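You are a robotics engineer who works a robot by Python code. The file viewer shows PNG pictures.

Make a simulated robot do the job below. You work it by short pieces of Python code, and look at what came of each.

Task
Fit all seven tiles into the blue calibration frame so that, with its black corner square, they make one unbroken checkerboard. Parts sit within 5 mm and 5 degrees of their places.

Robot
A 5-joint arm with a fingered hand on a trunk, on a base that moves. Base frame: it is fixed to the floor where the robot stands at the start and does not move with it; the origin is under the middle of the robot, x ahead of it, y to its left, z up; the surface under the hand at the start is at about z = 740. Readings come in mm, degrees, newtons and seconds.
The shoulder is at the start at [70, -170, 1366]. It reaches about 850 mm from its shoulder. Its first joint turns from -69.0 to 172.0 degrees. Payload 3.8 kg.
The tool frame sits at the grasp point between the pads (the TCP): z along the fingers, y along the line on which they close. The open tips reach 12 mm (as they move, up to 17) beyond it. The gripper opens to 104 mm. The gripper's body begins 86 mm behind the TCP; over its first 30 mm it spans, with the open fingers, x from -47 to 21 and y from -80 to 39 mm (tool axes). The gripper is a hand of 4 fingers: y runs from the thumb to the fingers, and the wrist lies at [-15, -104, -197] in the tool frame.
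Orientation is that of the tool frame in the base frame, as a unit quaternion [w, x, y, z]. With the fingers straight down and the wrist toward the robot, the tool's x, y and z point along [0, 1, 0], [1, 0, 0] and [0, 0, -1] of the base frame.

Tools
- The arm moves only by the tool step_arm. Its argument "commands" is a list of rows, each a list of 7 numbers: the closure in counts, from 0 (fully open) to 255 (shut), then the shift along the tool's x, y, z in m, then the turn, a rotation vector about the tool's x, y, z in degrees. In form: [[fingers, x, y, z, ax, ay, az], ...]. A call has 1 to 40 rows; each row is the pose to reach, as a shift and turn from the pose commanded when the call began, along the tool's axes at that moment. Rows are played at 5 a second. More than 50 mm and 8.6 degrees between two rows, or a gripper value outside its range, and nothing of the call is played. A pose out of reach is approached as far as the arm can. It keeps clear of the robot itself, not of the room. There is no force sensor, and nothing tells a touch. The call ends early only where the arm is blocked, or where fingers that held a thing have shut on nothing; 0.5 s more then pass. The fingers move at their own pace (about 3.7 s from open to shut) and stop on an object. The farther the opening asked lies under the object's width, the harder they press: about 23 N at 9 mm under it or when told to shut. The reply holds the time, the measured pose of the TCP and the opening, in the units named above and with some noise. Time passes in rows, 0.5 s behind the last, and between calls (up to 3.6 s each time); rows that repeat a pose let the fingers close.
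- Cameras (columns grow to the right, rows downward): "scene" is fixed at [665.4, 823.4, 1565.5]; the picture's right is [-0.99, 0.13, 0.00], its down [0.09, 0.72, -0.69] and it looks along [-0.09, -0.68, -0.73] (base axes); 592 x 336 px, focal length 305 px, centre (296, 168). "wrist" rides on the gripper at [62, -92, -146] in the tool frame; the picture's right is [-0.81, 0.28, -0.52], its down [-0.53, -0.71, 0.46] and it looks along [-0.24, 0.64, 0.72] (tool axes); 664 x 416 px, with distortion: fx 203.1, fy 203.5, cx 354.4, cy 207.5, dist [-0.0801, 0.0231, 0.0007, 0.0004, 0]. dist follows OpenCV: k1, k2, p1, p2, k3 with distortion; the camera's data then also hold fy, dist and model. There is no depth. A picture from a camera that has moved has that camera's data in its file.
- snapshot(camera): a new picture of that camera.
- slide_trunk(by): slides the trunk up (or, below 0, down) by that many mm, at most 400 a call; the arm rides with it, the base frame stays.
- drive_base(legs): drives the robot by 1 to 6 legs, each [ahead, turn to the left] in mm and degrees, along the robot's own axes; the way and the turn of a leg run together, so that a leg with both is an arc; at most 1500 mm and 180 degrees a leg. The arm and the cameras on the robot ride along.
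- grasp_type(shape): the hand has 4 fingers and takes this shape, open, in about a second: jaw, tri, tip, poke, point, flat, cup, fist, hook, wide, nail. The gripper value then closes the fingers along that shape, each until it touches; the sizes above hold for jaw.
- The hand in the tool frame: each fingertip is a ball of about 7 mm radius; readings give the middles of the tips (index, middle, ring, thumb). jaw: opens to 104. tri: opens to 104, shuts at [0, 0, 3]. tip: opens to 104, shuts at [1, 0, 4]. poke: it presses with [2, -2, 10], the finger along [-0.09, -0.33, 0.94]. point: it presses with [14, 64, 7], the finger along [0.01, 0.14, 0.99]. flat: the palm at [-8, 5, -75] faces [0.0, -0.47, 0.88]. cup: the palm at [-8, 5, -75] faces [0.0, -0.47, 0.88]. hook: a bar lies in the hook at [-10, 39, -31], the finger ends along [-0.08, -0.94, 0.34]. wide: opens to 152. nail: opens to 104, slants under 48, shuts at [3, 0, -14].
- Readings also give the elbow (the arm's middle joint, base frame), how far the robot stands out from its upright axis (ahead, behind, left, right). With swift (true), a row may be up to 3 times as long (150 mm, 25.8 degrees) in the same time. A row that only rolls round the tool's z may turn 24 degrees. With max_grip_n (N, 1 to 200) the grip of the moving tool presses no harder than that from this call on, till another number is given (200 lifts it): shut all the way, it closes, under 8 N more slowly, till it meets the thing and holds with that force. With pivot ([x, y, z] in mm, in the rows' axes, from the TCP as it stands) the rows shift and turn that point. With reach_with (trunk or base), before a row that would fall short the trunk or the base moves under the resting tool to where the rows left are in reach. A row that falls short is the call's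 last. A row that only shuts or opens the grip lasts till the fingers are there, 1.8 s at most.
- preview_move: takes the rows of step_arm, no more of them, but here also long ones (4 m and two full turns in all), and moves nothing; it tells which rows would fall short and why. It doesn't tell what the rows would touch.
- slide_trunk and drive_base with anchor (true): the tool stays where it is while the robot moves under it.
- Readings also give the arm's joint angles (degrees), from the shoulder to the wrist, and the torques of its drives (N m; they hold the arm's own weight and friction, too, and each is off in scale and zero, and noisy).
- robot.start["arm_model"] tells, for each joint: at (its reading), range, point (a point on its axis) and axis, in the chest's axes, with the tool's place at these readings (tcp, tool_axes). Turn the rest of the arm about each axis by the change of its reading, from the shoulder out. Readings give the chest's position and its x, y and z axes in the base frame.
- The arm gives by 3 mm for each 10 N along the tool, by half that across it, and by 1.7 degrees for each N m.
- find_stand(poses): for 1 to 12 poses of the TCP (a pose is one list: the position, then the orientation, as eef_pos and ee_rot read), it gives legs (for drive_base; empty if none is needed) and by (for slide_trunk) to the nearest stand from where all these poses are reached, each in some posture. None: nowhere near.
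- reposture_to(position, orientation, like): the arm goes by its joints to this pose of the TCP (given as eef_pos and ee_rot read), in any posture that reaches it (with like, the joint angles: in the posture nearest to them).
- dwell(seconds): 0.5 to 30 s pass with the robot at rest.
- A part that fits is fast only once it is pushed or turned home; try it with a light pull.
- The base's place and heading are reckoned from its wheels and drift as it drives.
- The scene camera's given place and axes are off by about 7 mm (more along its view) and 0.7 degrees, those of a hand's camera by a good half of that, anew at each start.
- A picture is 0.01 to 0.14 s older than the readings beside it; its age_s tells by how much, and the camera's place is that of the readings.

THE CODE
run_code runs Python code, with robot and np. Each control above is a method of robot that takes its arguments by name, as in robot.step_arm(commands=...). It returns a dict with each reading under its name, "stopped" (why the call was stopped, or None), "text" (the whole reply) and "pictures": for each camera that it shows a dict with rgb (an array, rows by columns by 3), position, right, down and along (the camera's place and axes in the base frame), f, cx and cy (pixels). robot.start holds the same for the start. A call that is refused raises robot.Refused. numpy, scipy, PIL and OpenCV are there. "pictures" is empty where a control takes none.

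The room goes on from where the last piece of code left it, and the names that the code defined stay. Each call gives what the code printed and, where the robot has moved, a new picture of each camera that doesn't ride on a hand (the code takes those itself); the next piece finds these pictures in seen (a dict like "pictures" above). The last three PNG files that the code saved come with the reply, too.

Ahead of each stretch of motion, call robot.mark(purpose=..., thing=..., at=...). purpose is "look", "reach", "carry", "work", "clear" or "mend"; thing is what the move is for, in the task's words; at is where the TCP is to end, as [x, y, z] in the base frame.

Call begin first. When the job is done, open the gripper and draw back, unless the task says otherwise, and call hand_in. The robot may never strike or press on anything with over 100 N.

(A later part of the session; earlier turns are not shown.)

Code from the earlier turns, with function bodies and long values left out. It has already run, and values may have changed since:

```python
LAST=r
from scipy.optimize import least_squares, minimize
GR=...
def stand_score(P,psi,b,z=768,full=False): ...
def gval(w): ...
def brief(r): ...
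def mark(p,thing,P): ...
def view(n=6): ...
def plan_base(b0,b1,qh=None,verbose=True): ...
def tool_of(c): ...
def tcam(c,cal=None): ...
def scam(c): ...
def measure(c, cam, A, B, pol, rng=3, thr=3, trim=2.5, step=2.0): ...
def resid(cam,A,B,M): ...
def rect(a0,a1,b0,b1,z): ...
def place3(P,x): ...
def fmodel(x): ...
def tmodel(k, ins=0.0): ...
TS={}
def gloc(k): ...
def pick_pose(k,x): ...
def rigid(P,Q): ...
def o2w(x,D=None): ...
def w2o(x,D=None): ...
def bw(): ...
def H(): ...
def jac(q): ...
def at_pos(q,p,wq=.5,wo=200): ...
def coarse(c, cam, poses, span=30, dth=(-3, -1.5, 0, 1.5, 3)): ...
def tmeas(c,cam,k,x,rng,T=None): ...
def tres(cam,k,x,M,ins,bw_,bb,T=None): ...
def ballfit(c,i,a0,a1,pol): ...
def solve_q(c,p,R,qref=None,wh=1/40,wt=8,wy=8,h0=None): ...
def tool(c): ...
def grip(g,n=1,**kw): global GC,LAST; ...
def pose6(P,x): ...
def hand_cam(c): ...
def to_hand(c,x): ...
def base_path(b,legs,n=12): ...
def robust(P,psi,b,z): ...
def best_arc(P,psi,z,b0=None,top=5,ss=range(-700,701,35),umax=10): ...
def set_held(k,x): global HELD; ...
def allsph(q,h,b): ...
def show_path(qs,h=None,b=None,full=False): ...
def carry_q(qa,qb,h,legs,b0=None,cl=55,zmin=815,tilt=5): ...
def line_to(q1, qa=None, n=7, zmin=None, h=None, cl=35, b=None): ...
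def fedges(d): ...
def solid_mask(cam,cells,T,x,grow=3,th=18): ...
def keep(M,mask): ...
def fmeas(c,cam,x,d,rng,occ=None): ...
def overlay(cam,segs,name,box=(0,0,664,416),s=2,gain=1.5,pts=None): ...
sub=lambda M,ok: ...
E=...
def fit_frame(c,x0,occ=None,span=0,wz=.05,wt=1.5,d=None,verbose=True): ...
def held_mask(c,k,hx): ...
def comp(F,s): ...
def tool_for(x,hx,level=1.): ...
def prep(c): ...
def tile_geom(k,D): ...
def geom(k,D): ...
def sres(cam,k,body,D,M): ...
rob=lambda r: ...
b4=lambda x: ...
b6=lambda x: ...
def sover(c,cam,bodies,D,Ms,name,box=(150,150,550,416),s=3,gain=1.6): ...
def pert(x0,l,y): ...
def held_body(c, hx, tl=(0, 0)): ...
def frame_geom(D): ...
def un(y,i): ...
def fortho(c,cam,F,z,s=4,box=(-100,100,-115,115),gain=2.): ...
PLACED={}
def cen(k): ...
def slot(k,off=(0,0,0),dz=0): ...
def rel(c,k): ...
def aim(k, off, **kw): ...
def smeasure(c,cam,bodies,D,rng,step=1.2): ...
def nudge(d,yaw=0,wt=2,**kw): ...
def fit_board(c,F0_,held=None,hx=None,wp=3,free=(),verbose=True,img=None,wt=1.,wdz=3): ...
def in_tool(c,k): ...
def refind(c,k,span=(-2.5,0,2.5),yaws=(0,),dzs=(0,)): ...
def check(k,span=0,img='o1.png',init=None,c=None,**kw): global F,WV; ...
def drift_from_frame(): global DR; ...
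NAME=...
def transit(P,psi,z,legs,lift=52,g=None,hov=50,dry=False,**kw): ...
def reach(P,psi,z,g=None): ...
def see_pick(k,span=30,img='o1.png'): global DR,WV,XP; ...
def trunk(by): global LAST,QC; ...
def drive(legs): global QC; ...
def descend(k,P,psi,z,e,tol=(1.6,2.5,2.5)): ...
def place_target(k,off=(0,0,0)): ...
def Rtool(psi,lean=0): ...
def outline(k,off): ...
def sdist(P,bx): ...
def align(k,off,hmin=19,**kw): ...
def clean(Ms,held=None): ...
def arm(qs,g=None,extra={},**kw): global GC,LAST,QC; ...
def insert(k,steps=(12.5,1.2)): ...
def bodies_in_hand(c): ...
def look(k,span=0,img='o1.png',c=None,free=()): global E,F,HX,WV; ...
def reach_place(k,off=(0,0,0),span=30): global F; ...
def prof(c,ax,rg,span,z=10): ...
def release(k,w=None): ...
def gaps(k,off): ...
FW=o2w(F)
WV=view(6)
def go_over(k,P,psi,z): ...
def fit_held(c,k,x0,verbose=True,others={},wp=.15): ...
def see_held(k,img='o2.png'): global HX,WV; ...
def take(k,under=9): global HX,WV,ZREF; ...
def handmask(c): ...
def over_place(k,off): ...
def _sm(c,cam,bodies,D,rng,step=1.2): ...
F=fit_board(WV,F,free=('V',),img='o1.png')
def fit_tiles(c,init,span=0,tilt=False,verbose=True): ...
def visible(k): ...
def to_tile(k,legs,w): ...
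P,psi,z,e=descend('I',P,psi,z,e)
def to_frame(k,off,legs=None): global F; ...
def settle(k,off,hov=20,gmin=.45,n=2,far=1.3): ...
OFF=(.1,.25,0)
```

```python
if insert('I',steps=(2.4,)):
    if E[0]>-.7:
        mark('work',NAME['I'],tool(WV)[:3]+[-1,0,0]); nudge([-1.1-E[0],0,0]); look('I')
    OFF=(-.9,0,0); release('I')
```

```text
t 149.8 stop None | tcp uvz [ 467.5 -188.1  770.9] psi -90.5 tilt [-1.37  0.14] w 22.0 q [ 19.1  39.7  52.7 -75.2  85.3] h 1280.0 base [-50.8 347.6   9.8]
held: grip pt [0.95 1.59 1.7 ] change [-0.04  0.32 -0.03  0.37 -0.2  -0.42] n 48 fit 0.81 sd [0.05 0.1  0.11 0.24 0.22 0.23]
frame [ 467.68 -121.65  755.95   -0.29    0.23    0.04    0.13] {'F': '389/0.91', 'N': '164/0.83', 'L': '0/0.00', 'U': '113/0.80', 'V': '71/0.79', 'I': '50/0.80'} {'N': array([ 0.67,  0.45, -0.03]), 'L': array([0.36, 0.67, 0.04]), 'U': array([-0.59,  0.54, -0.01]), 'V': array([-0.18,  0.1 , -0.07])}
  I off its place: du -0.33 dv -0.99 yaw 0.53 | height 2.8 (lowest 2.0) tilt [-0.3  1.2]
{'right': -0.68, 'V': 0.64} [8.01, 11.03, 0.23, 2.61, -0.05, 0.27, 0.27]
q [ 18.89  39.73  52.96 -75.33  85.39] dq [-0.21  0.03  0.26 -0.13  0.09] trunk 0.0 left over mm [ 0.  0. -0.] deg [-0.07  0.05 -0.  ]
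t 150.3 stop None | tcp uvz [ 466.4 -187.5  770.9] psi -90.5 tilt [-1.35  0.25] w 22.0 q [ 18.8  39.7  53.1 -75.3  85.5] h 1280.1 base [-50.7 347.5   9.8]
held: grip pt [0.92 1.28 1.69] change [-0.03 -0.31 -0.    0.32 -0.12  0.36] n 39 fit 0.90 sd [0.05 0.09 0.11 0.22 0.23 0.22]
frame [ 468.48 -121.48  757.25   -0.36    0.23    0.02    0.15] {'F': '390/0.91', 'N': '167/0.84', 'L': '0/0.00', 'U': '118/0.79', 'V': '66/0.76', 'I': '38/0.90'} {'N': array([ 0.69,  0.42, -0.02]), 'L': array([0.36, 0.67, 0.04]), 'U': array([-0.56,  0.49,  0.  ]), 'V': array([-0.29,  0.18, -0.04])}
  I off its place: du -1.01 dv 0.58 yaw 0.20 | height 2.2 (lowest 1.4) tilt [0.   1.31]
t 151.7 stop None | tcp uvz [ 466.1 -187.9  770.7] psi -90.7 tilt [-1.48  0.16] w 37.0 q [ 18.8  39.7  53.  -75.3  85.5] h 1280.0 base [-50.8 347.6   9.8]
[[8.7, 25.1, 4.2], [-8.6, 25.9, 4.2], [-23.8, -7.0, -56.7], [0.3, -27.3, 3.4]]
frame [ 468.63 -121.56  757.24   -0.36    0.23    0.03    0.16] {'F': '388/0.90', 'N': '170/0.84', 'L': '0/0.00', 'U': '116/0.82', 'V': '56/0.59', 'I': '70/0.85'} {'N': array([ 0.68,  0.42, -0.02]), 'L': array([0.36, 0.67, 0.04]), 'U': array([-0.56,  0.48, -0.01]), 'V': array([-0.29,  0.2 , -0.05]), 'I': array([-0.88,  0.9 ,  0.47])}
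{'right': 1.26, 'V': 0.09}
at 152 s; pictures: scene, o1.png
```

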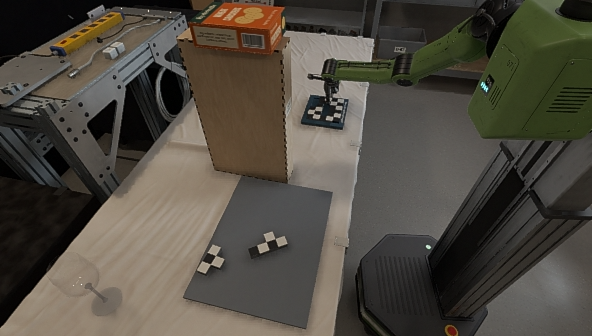

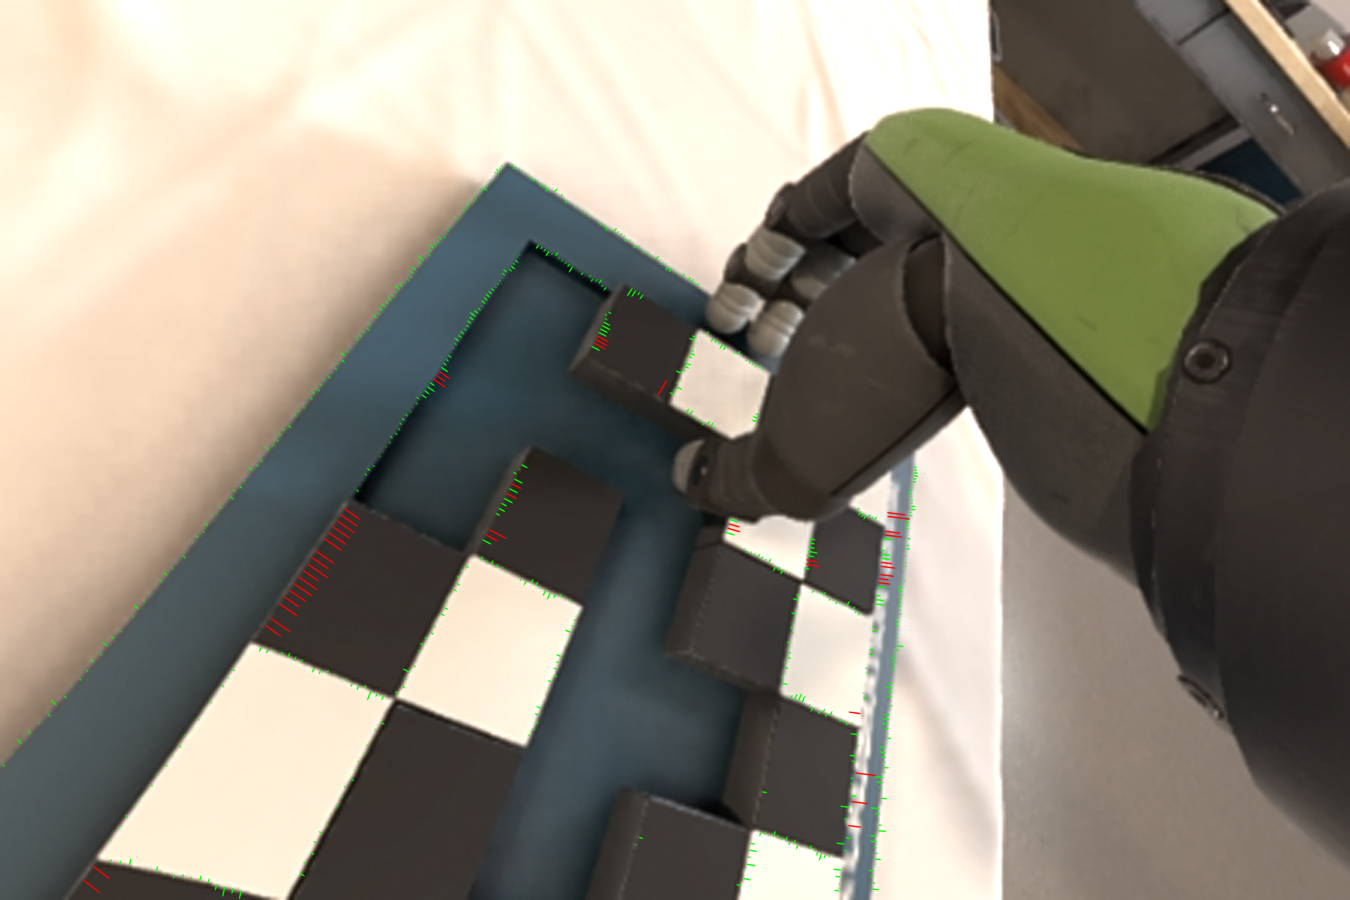

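```python
g=in_tool(WV,'I'); print(g); d=g[1]+5.2+1.6+.7
mark('work',NAME['I'],tool(WV)[:3]+[0,-d,1])
nudge([0,-d,1.2],nmin=3); PLACED['I']=np.array([-.9,-.6,0]); check('I',span=8); print(in_tool(WV,'I'),gaps('I',PLACED['I']))
```

```text
[1.09 0.62 3.52]
q [ 19.65  40.19  51.22 -74.23  84.71] dq [ 0.75  0.46 -1.74  1.09 -0.68] trunk 0.0 left over mm [ 0. -0. -0.] deg [-0.2   0.15 -0.  ]
t 152.7 stop None | tcp uvz [ 466.  -195.6  771.9] psi -90.7 tilt [-1.56  0.41] w 38.2 q [ 19.7  40.1  51.1 -74.3  84.8] h 1280.0 base [-50.7 347.6   9.8]
frame [ 468.21 -121.51  755.65   -0.4     0.21    0.05    0.19] {'F': '384/0.90', 'N': '161/0.83', 'L': '0/0.00', 'U': '100/0.80', 'V': '82/0.74', 'I': '64/0.76'} {'N': array([ 0.67,  0.39, -0.01]), 'L': array([0.36, 0.67, 0.04]), 'U': array([-0.55,  0.45, -0.01]), 'V': array([-0.37,  0.18, -0.06]), 'I': array([-0.83, -0.87, -0.03])}
[ 0.63 -5.48  4.96] {'right': -0.2, 'V': 0.27}
at 153 s; pictures: scene, o1.png
```

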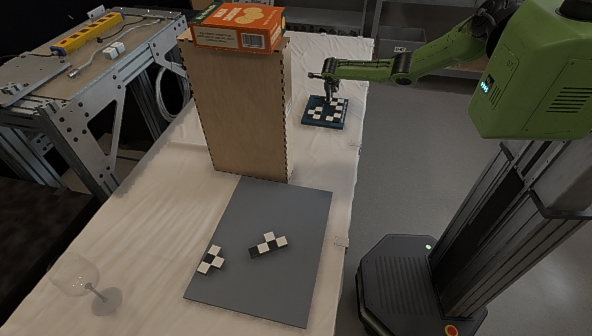

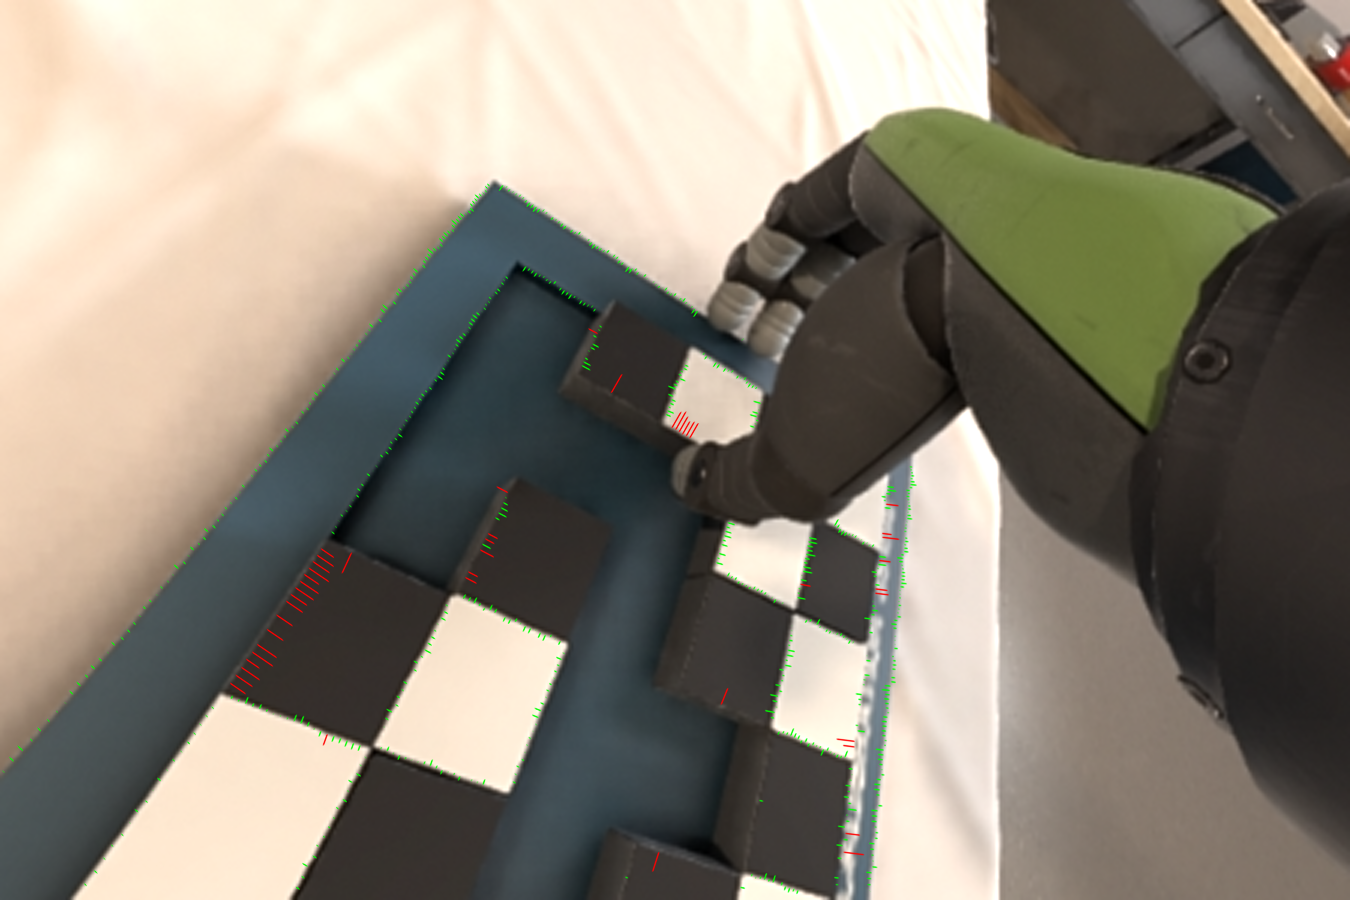

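```python
F=fit_board(WV,F,free=('V','I')); PLACED['V']=WV['P']['V']; PLACED['I']=np.array([-.85,-.75,0])
mark('clear',NAME['I'],tool(WV)[:3]+[0,2,54])
nudge([0,2.5,2])
drift_from_frame()
P,psi=pick_pose('T',TS['T']); o=best_arc(P,psi-.7,767,ss=[0],top=3)
P,psi,z,e=to_tile('T',[(0,o[0][2]+1.3)],70)
```

```text
frame [ 468.26 -121.57  755.63   -0.39    0.19    0.07    0.08] {'F': '384/0.90', 'N': '160/0.83', 'L': '0/0.00', 'U': '100/0.80', 'V': '82/0.83', 'I': '65/0.77'} {'N': array([ 0.64,  0.42, -0.02]), 'L': array([0.36, 0.67, 0.04]), 'U': array([-0.62,  0.47, -0.03]), 'V': array([-0.63,  0.18, -0.13]), 'I': array([-0.9 , -0.93, -0.06])}
q [ 19.25  40.18  52.39 -75.12  84.92] dq [-0.39 -0.01  1.17 -0.89  0.21] trunk 0.0 left over mm [ 0. -0. -0.] deg [-0.08  0.06 -0.  ]
t 153.2 stop None | tcp uvz [ 467.1 -195.2  772.7] psi -90.7 tilt [-1.69  0.32] w 37.4 q [ 19.3  40.1  52.  -74.9  85. ] h 1280.0 base [-50.8 347.5   9.8]
drift [-8.75  4.71  1.06] base [-66.   351.18  10.84]
leg 0 65.2 -> [-66. 351.  76.] robust 0.91 score 1.15 [ 26.  39.  48. -65.  70.] 1258 box 139 slope -0.092
leg 0 62.2 -> [-66. 351.  73.] robust 0.58 score 0.87 [ 27.  38.  57. -74.  66.] 1210 box 125 slope -0.069
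leg 0 68.2 -> [-66. 351.  79.] robust 0.58 score 0.92 [ 25.  39.  38. -56.  72.] 1293 box 155 slope -0.123
t 154.4 stop None | tcp uvz [ 467.2 -193.6  825.7] psi -90.7 tilt [-1.69  0.32] w 36.6 q [ 19.4  40.1  52.1 -75.   85. ] h 1330.4 base [-50.6 346.2   9.8]
stand [-66. 350.  77.] (np.float64(1.1580439717023747), array([ 25.4 ,  38.92,  43.95, -61.27,  70.56]), np.float64(1272.7819887491191), np.float64(144.309064858915), np.float64(-0.10081991774761333))
carry [ -23.   32.  114. -102.  109.] [ 260. -391.  815.] psi -100.0
rows 9 box clear 189 lowest 803 tilt 5
t 156.7 stop None | tcp uvz [269.7   4.1 817.2] psi -90.1 tilt [-1.65 -4.58] w 69.7 q [ -23.    32.6  114.9 -101.9  109.7] h 1330.4 base [-50.8 346.3   9.8]
t 159.9 stop None | tcp uvz [390.8 504.1 817.9] psi -23.9 tilt [-1.65 -4.66] w 69.7 q [ -22.7   32.4  114.7 -102.   109.5] h 1330.5 base [-51.1 347.6  76. ]
visible 1.0
med res 0.043 tilt [ 0.06 -0.05] {'T': (array([687.22, 673.45, 764.65, -98.23]), 114), 'Y': (array([ 567.87,  597.72,  764.65, -146.13]), 154)}
drift [-10.36   8.98   0.95] | tile off the hand x,y [244.72 193.39] yaw 15.0 below 52.5 tilt [-1.67 -4.66]
q [ 24.96  38.76  44.55 -61.31  70.63] dq [ 47.66   6.36 -70.15  40.69 -38.87] trunk -57.3 left over mm [-0.  0.  0.] deg [ 0. -0.  0.]
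rows 10 box clear 128 lowest 805 tilt 4
t 162.5 stop None | tcp uvz [668.7 649.4 822.5] psi -9.0 tilt [-0.04 -0.16] w 69.7 q [ 25.4  38.7  43.8 -61.   70.3] h 1330.5 base [-50.9 347.4  75.9]
med res 0.042 tilt [ 0.14 -0.02] {'T': (array([689.63, 673.98, 763.42, -98.3 ]), 121), 'Y': (array([ 570.2 ,  598.24,  763.42, -146.09]), 40)}
drift [-11.83   7.5    1.03] | tile off the hand x,y [-0.01 -0.41] yaw 0.1 below 59.0 tilt [-0.12 -0.12]
at 163 s; pictures: scene, o1.png
```

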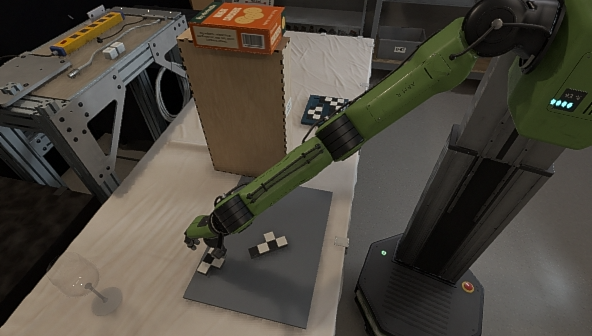

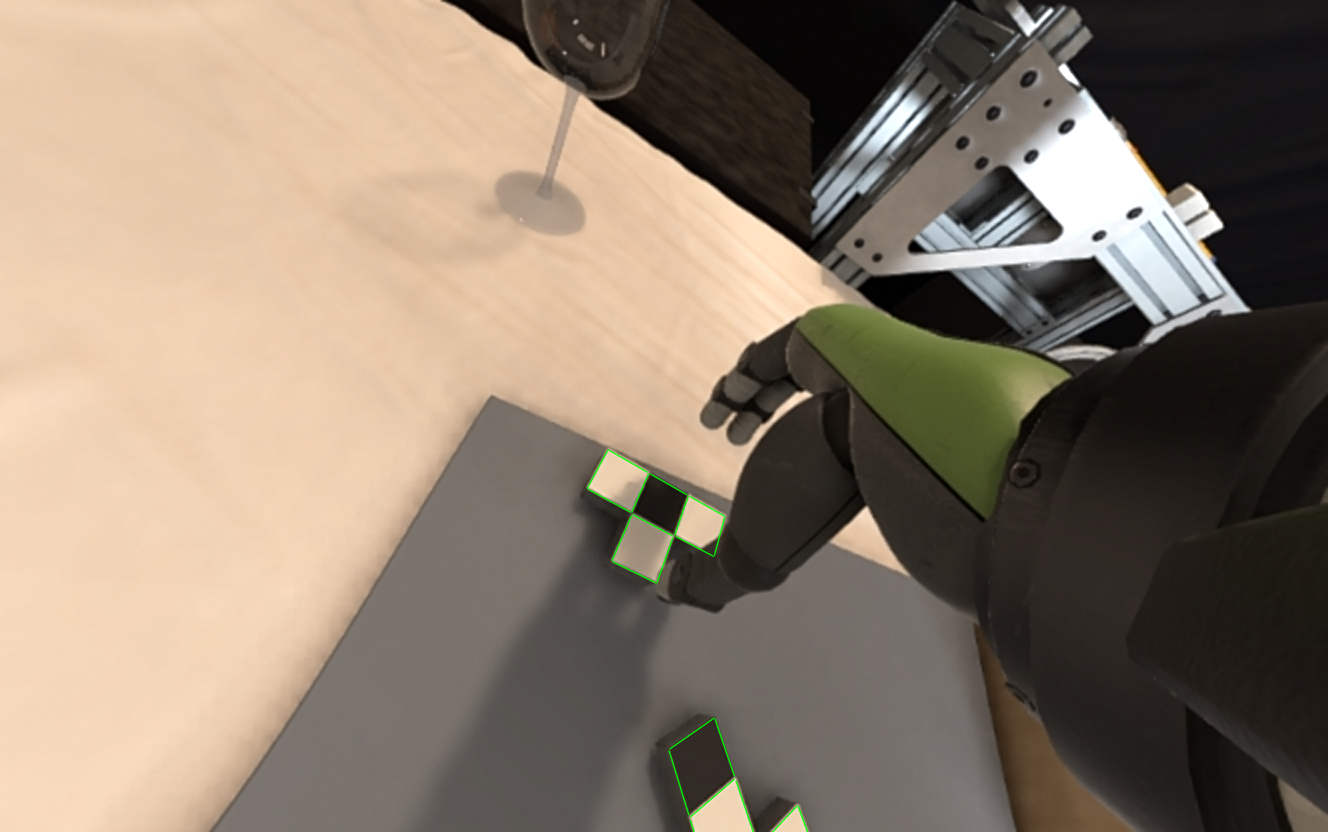

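```python
ZG=2.6
P,psi,z,e=descend('T',P,psi,z,e)
assert 0.5<tool(WV)[2]-z<4.4
take('T')
def best_off(k):
    s=minimize(lambda o:np.log(sum(np.exp(-4*v) for v in gaps(k,[*o,0]).values())),[0,0],method='Nelder-Mead',options=dict(initial_simplex=[[0,0],[.5,0],[0,.5]])); return (*s.x.round(2),0)
OFF=best_off('T'); print(OFF,gaps('T',OFF))
to_frame('T',OFF)
```

```text
t 163.8 stop None | tcp uvz [668.8 648.9 768. ] psi -9.0 tilt [0. 0.] w 69.7 q [ 25.2  38.7  44.  -61.1  70.5] h 1275.8 base [-50.8 347.3  75.9]
med res 0.036 tilt [0.11 0.03] {'T': (array([688.89, 673.75, 763.33, -98.37]), 71), 'Y': (array([ 569.37,  598.01,  763.33, -146.31]), 16)}
drift [-10.27   6.92   1.1 ] | tile off the hand x,y [ 0.65 -0.07] yaw 0.0 below 3.3 tilt [-0.04 -0.06]
t 165.3 stop None | tcp uvz [669.  648.3 766.3] psi -9.0 tilt [ 0.06 -0.1 ] w 48.2 q [ 25.2  38.7  44.  -61.   70.5] h 1275.7 base [-50.5 347.4  75.9]
[[9.4, 31.5, 4.3], [-7.6, 30.9, 4.8], [-24.7, -7.2, -61.2], [0.5, -34.0, 2.6]]
held: grip pt [0.7  1.16 2.56] change [ 0.05  0.66 -0.05 -0.35 -0.04  0.11] n 75 fit 0.89 sd [0.04 0.07 0.1  0.15 0.14 0.08]
(np.float64(0.2), np.float64(1.01), 0) {'far': 0.49, 'right': 1.7, 'N': 0.5, 'I': 2.09}
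leg 0 -40.1 -> [-67. 353.  37.] robust 1.08 score 1.20 [-51.  71.  46.  21. 100.] 1248 box 309 slope 0.409
leg 0 -43.1 -> [-67. 353.  34.] robust 1.07 score 1.14 [-52.  74.  51.  18. 102.] 1237 box 309 slope 0.508
leg 0 -46.1 -> [-67. 353.  31.] robust 1.00 score 1.06 [-53.  78.  55.  16. 103.] 1225 box 309 slope 0.699
t 166.5 stop None | tcp uvz [667.4 649.1 817.1] psi -9.0 tilt [ 0.06 -0.1 ] w 49.6 q [ 25.   38.7  44.3 -61.3  70.6] h 1325.0 base [-49.5 347.5  75.9]
held: grip pt [0.3  0.69 2.59] change [-0.4  -0.47  0.03  0.26  0.29  0.49] n 86 fit 0.89 sd [0.04 0.07 0.11 0.17 0.16 0.11]
stand [-66. 353.  37.] (1.2, array([-51.  ,  70.42,  46.39,  21.02,  99.92]), np.float64(1249.3175424721994), np.float64(308.5478860844515), np.float64(0.41123903671827167))
carry [-47.  50. 124. -70.  98.] [ 224. -393.  824.] psi -59.0
rows 12 box clear 116 lowest 793 tilt 5
t 169.6 stop None | tcp uvz [385.9 471.  823.8] psi 17.4 tilt [-0.3  -4.85] w 49.7 q [-46.3  49.7 124.  -70.7  97.5] h 1325.0 base [-49.8 347.3  76. ]
t 171.8 stop None | tcp uvz [365.  166.2 823.4] psi -22.0 tilt [-0.2  -4.96] w 49.7 q [-46.4  49.7 123.9 -70.5  97.6] h 1325.0 base [-49.7 347.5  36.8]
held: grip pt [0.12 0.49 2.53] change [-0.18 -0.2  -0.06 -0.3  -0.27 -0.81] n 110 fit 0.89 sd [0.03 0.06 0.09 0.1  0.11 0.08]
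frame [ 469.08 -126.68  755.49   -2.09    0.1    -0.      0.  ] {'F': '18/0.94', 'N': '0/0.00', 'L': '0/0.00', 'U': '0/0.00', 'V': '0/0.00', 'I': '0/0.00', 'T': '110/0.89'} {'N': array([0.73, 0.48, 0.01]), 'L': array([0.36, 0.67, 0.04]), 'U': array([-0.56,  0.52,  0.  ]), 'V': array([-0.63,  0.18, -0.13]), 'I': array([-0.85, -0.75,  0.  ])}
  T off its place: du -156.92 dv 329.47 yaw -18.79 | height 54.7 (lowest 53.1) tilt [0.61 4.55]
[-0.58 -2.56  0.   -1.66]
at 172 s; pictures: scene, o2.png, o1.png
```

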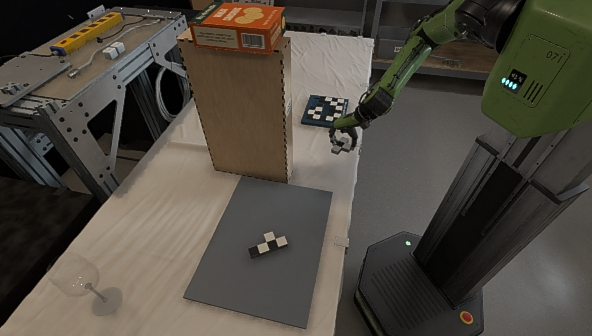

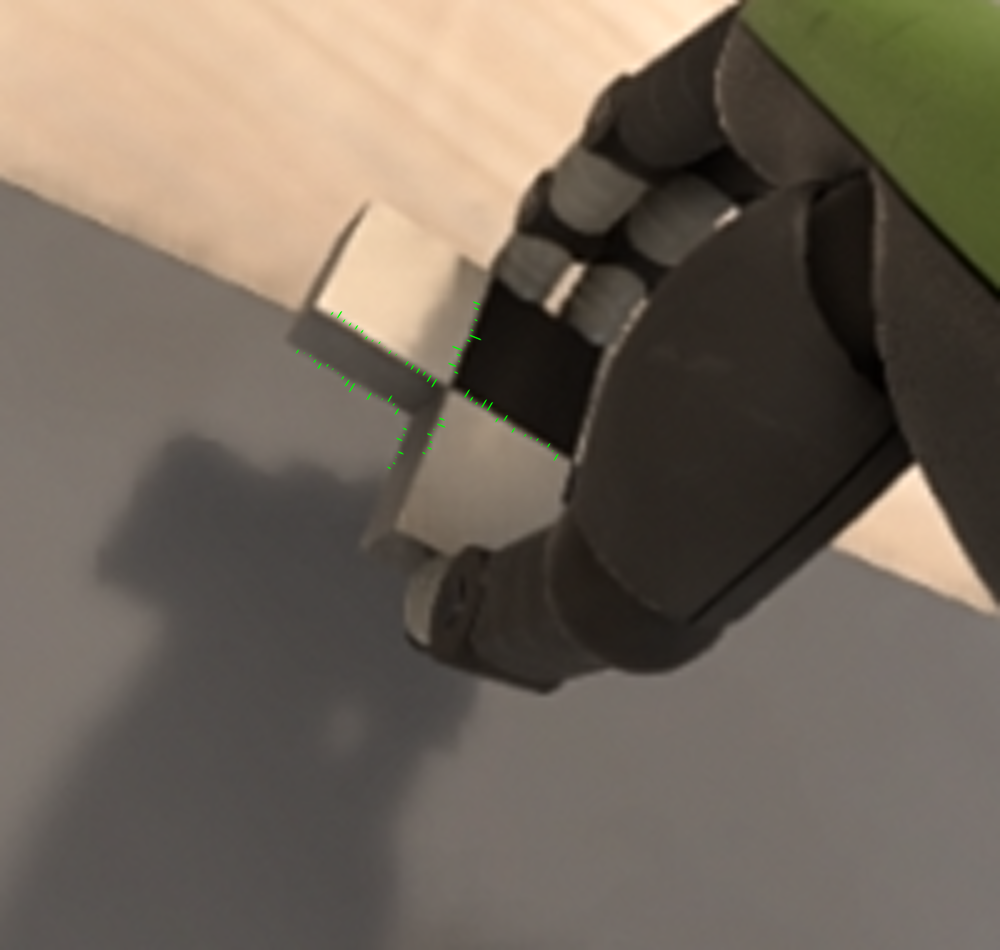

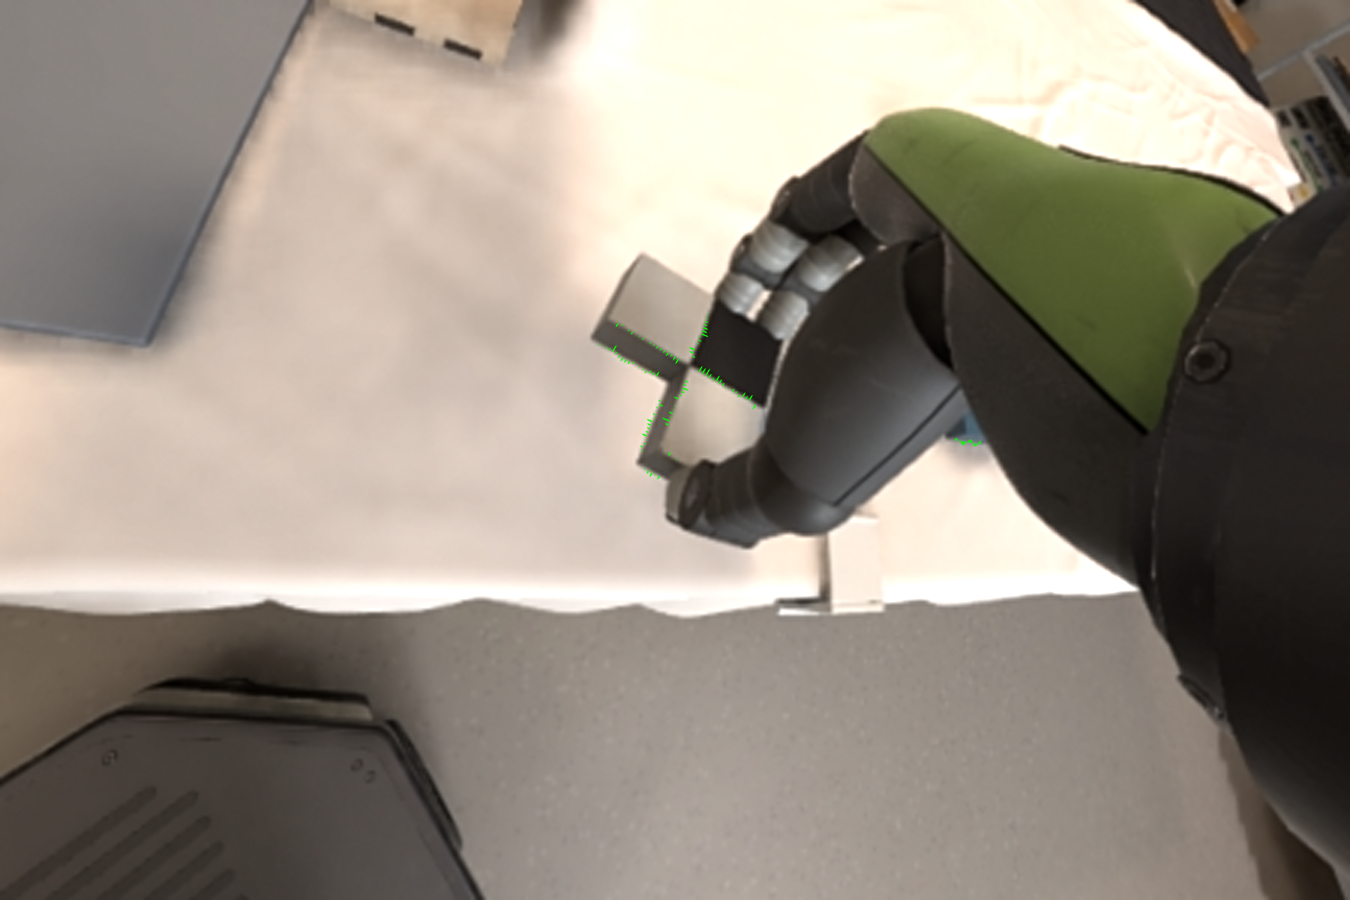

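```python
F=w2o(FW); OFF=(.5,.4,0)
over_place('T',OFF)
q,dh=aim('T',OFF,wt=1,h0=-E[3],wh=.1); rise=-dh-E[3]
trunk(max(20,20-rise)-E[3]); look('T',span=4,free=('V','I'))
```

```text
(1.2, array([-51.54,  70.13,  45.44,  21.53, 100.77]), np.float64(1249.4728123625277), np.float64(298.9718272211852), np.float64(0.4110006630057486))
q [-51.34  69.95  45.47  21.43 100.57] dq [ -4.94  20.25 -78.43  91.93   2.97] trunk -74.2 left over mm [-0.  0.  0.] deg [-0. -0. -0.]
rows 12 box clear 91 lowest 800 tilt 3
t 174.6 stop None | tcp uvz [ 508.4 -166.8  840.6] psi -1.3 tilt [-0.19 -0.13] w 49.7 q [-50.9  69.4  45.2  21.2  99.8] h 1326.9 base [-50.9 348.   36.8]
held: grip pt [0.05 0.53 2.59] change [-0.07  0.04  0.06 -0.63 -0.49 -0.17] n 99 fit 0.84 sd [0.04 0.07 0.1  0.11 0.14 0.07]
frame [ 470.97 -120.77  755.75   -0.6     0.12    0.01   -0.05] {'F': '477/0.89', 'N': '232/0.89', 'L': '153/0.90', 'U': '153/0.81', 'V': '157/0.83', 'I': '95/0.86', 'T': '99/0.84'} {'N': array([ 0.65,  0.45, -0.  ]), 'L': array([0.34, 0.63, 0.02]), 'U': array([-0.67,  0.52,  0.01]), 'V': array([-0.65,  0.2 , -0.12]), 'I': array([-0.85, -0.59, -0.03])}
  T off its place: du -1.35 dv -4.17 yaw 0.24 | height 72.9 (lowest 72.3) tilt [-0.74 -0.84]
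q [-52.55  71.07  46.42  21.42 102.62] dq [-1.22  1.12  0.94 -0.02  2.05] trunk -76.1 left over mm [-0.  0.  0.] deg [-0.14 -0.06 -0.  ]
t 175.8 stop None | tcp uvz [ 510.  -166.3  789.5] psi -1.5 tilt [-0.32 -0.35] w 49.7 q [-51.2  69.8  45.4  21.1 100.3] h 1273.8 base [-50.5 347.3  36.8]
held: grip pt [0.08 0.48 2.5 ] change [ 0.03 -0.05 -0.1   0.05  0.16  0.  ] n 110 fit 0.86 sd [0.03 0.06 0.09 0.12 0.11 0.07]
frame [ 471.21 -120.88  756.45   -0.63    0.18    0.06    0.  ] {'F': '357/0.89', 'N': '215/0.89', 'L': '183/0.88', 'U': '155/0.78', 'V': '163/0.80', 'I': '71/0.86', 'T': '113/0.86'} {'N': array([ 0.62,  0.46, -0.01]), 'L': array([0.33, 0.62, 0.04]), 'U': array([-0.66,  0.51,  0.  ]), 'V': array([-0.63,  0.18, -0.09]), 'I': array([-0.81, -0.52, -0.31])}
  T off its place: du -0.15 dv -3.28 yaw 0.30 | height 20.4 (lowest 20.0) tilt [-0.58 -0.64]
at 176 s; pictures: scene, o1.png
```

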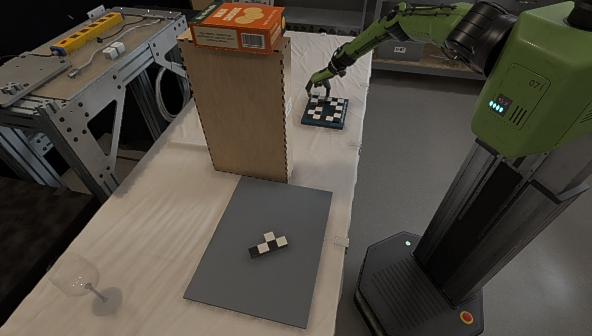

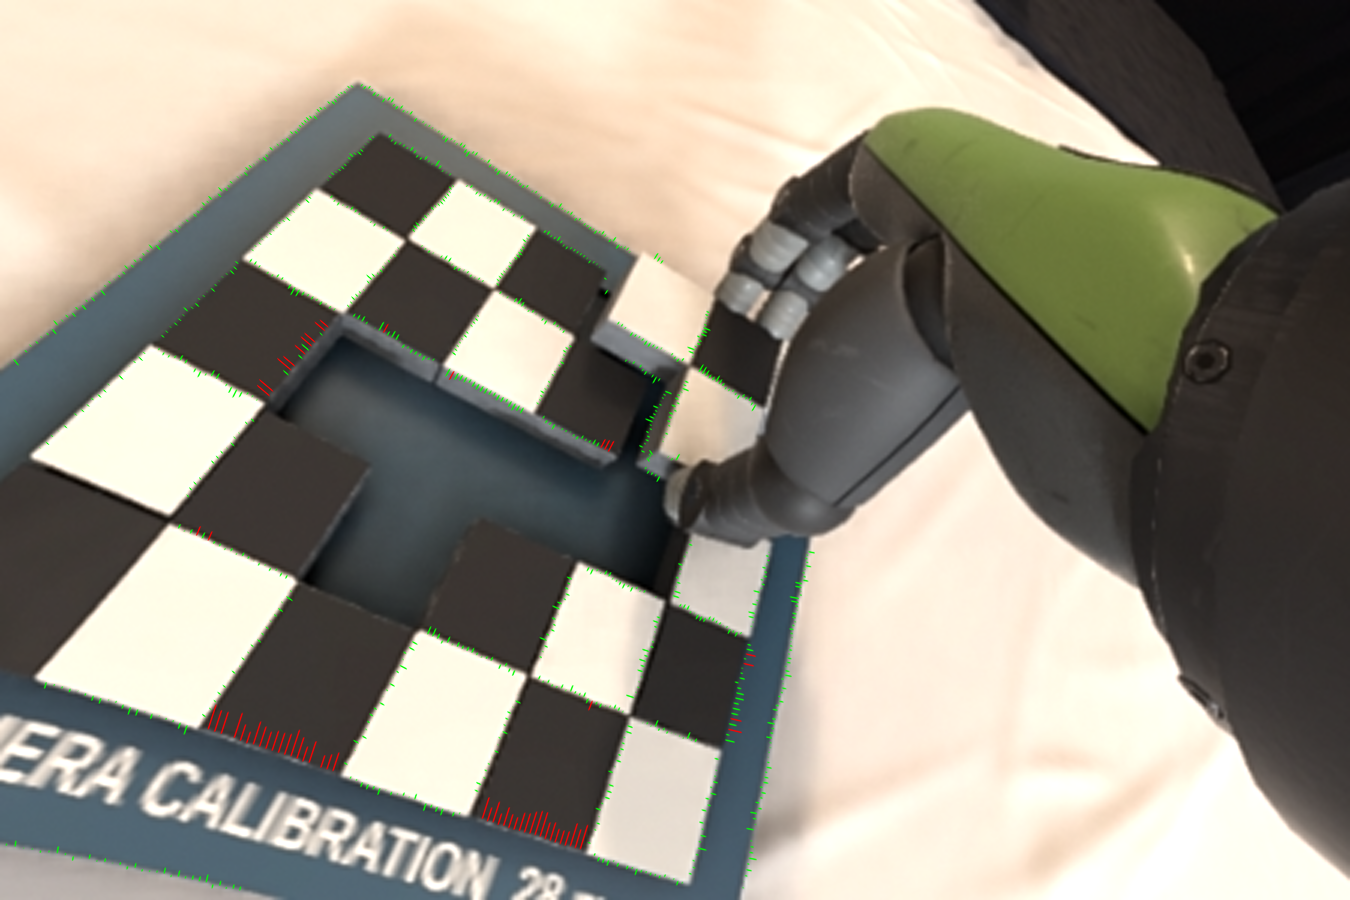

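```python
PLACED['N']=np.array([.66,.47,0]); PLACED['I']=np.array([-.84,-.62,0]); PLACED['U']=np.array([-.62,.52,0])
OFF=(.4,.4,0)
def tile_gap(k): return min(v for n,v in gaps(k,E[:3]).items() if n in PLACED)
def fine(k,off,h,wh=.3):
    q,dh=aim(k,off,wt=1,h0=-h,wh=wh); assert abs(dh+h)<2; arm([q],nmin=2,vmax=12); look(k,span=2); print(gaps(k,E[:3]))
fine('T',OFF,20)
if tile_gap('T')<.5: fine('T',OFF,20)
assert tile_gap('T')>.4
insert('T',steps=(9,))
```

```text
q [-51.79  70.27  46.22  20.71 101.45] dq [-0.59  0.47  0.82 -0.39  1.15] trunk -20.7 left over mm [-0.  0.  0.] deg [-0.29 -0.13 -0.  ]
t 176.7 stop None | tcp uvz [ 512.1 -162.5  787.4] psi -1.7 tilt [ 0.38 -0.57] w 49.7 q [-51.6  70.1  46.1  20.9 101.4] h 1273.8 base [-50.2 347.1  36.8]
held: grip pt [0.08 0.48 2.49] change [-0.    0.   -0.    0.   -0.03  0.04] n 101 fit 0.87 sd [0.04 0.06 0.09 0.1  0.13 0.07]
frame [ 470.85 -122.42  756.37   -0.62   -0.      0.15   -0.01] {'F': '352/0.90', 'N': '202/0.90', 'L': '177/0.90', 'U': '161/0.79', 'V': '151/0.80', 'I': '72/0.88', 'T': '101/0.87'} {'N': array([ 0.6 ,  0.47, -0.05]), 'L': array([0.33, 0.63, 0.03]), 'U': array([-0.67,  0.52,  0.  ]), 'V': array([-0.64,  0.19, -0.09]), 'I': array([-0.83, -0.53,  0.  ])}
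  T off its place: du 0.51 dv 0.54 yaw -0.18 | height 20.0 (lowest 19.9) tilt [ 0.05 -0.4 ]
{'far': 0.05, 'right': 1.17, 'N': 0.86, 'I': 2.23}
t 177.6 stop None | tcp uvz [ 510.6 -162.9  778. ] psi -1.7 tilt [ 0.38 -0.57] w 49.7 q [-51.6  70.   45.9  21.1 101.3] h 1262.8 base [-49.5 348.   36.8]
held: grip pt [0.   0.69 2.51] change [-0.08  0.21  0.02  0.15  0.16  0.23] n 96 fit 0.89 sd [0.04 0.06 0.09 0.1  0.12 0.07]
frame [ 470.47 -121.71  755.44   -0.65    0.21    0.13   -0.01] {'F': '354/0.90', 'N': '235/0.88', 'L': '179/0.89', 'U': '161/0.78', 'V': '153/0.77', 'I': '71/0.86', 'T': '96/0.89'} {'N': array([ 0.51,  0.53, -0.08]), 'L': array([0.34, 0.62, 0.04]), 'U': array([-0.66,  0.49,  0.02]), 'V': array([-0.6 ,  0.16, -0.08]), 'I': array([-0.82, -0.54, -0.  ])}
  T off its place: du 0.27 dv -0.17 yaw -0.32 | height 9.4 (lowest 9.4) tilt [ 0.19 -0.24]
{'far': 0.19, 'right': 0.41, 'N': 0.73, 'I': 1.54} [-2.47, 10.72, -0.07, -3.96, -0.05, -0.04, 0.19]
at 178 s; pictures: scene, o1.png
```

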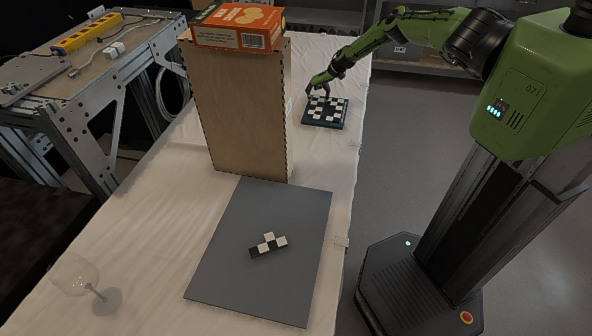

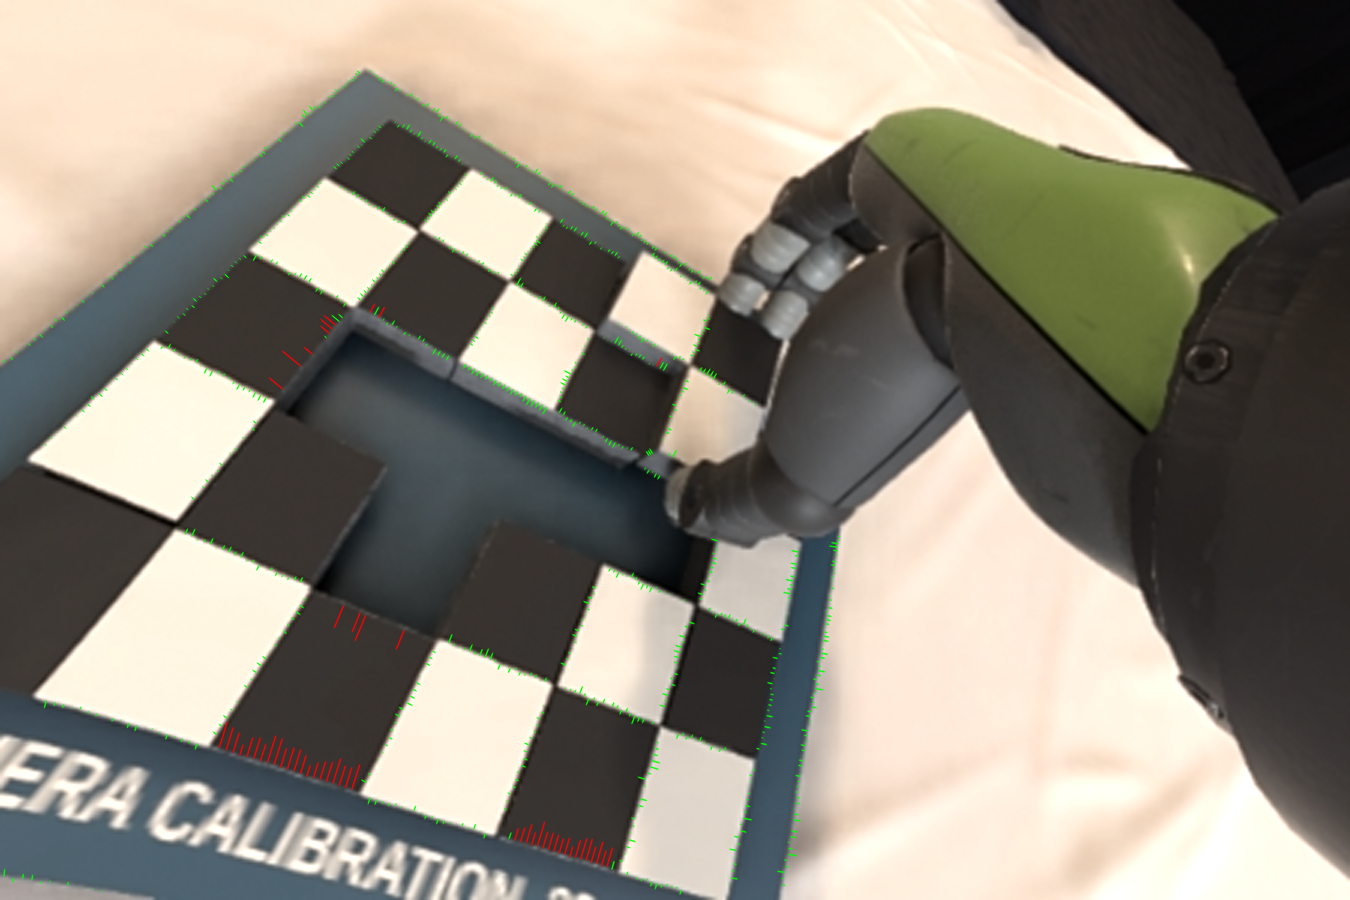

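```python
if insert('T',steps=(1.4,)):
    release('T'); F=fit_board(WV,F,free=tuple(PLACED))
```

```text
t 178.2 stop None | tcp uvz [ 511.5 -163.2  770.1] psi -1.6 tilt [ 0.38 -0.57] w 49.8 q [-51.6  70.1  45.9  21.2 101.3] h 1253.4 base [-50.2 346.2  36.8]
held: grip pt [-0.01  0.7   2.58] change [-0.01  0.02  0.07  0.27  0.21  0.06] n 79 fit 0.92 sd [0.04 0.07 0.1  0.11 0.12 0.07]
frame [ 471.34 -120.27  756.55   -0.6     0.19    0.05   -0.04] {'F': '315/0.91', 'N': '217/0.84', 'L': '184/0.89', 'U': '163/0.78', 'V': '143/0.78', 'I': '69/0.85', 'T': '78/0.91'} {'N': array([ 0.43,  0.56, -0.18]), 'L': array([0.37, 0.63, 0.05]), 'U': array([-0.61,  0.5 ,  0.01]), 'V': array([-0.55,  0.17, -0.06]), 'I': array([-0.79, -0.54,  0.01])}
  T off its place: du 0.59 dv -0.26 yaw -0.37 | height 1.1 (lowest 0.9) tilt [0.43 0.06]
{'far': -0.16, 'right': 0.3, 'N': 1.07, 'I': 1.45} [-2.67, 10.67, 0.16, -4.77, 0.02, 0.08, 0.18]
t 179.7 stop None | tcp uvz [ 511.6 -162.   769.6] psi -1.9 tilt [ 0.25 -0.38] w 67.6 q [-51.4  70.   46.   20.9 101.2] h 1253.2 base [-51.1 346.7  36.8]
[[7.4, 39.8, 4.4], [-9.6, 43.5, 4.1], [-24.1, -7.1, -56.3], [0.2, -42.3, 2.8]]
frame [ 471.51 -120.99  756.73   -0.53    0.11    0.03   -0.03] {'F': '315/0.91', 'N': '226/0.79', 'L': '188/0.89', 'U': '160/0.78', 'V': '142/0.77', 'I': '64/0.88', 'T': '109/0.90'} {'N': array([ 0.44,  0.55, -0.16]), 'L': array([0.38, 0.63, 0.04]), 'U': array([-0.61,  0.51,  0.01]), 'V': array([-0.57,  0.18, -0.06]), 'I': array([-0.8 , -0.52,  0.  ]), 'T': array([-0.56,  0.41, -0.71])}
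{'far': 0.74, 'right': 0.85, 'N': 0.0, 'I': 0.81}
frame [ 471.5  -121.05  756.74   -0.53    0.11    0.01    0.03] {'F': '314/0.91', 'N': '217/0.87', 'L': '188/0.88', 'U': '160/0.79', 'V': '143/0.78', 'I': '64/0.90', 'T': '108/0.90'} {'N': array([ 0.35,  0.58, -0.25]), 'L': array([0.35, 0.62, 0.05]), 'U': array([-0.6 ,  0.53,  0.02]), 'V': array([-0.55,  0.22,  0.02]), 'I': array([-0.77, -0.41,  0.17]), 'T': array([-0.58,  0.46, -0.69])}
at 180 s; pictures: scene, o1.png
```

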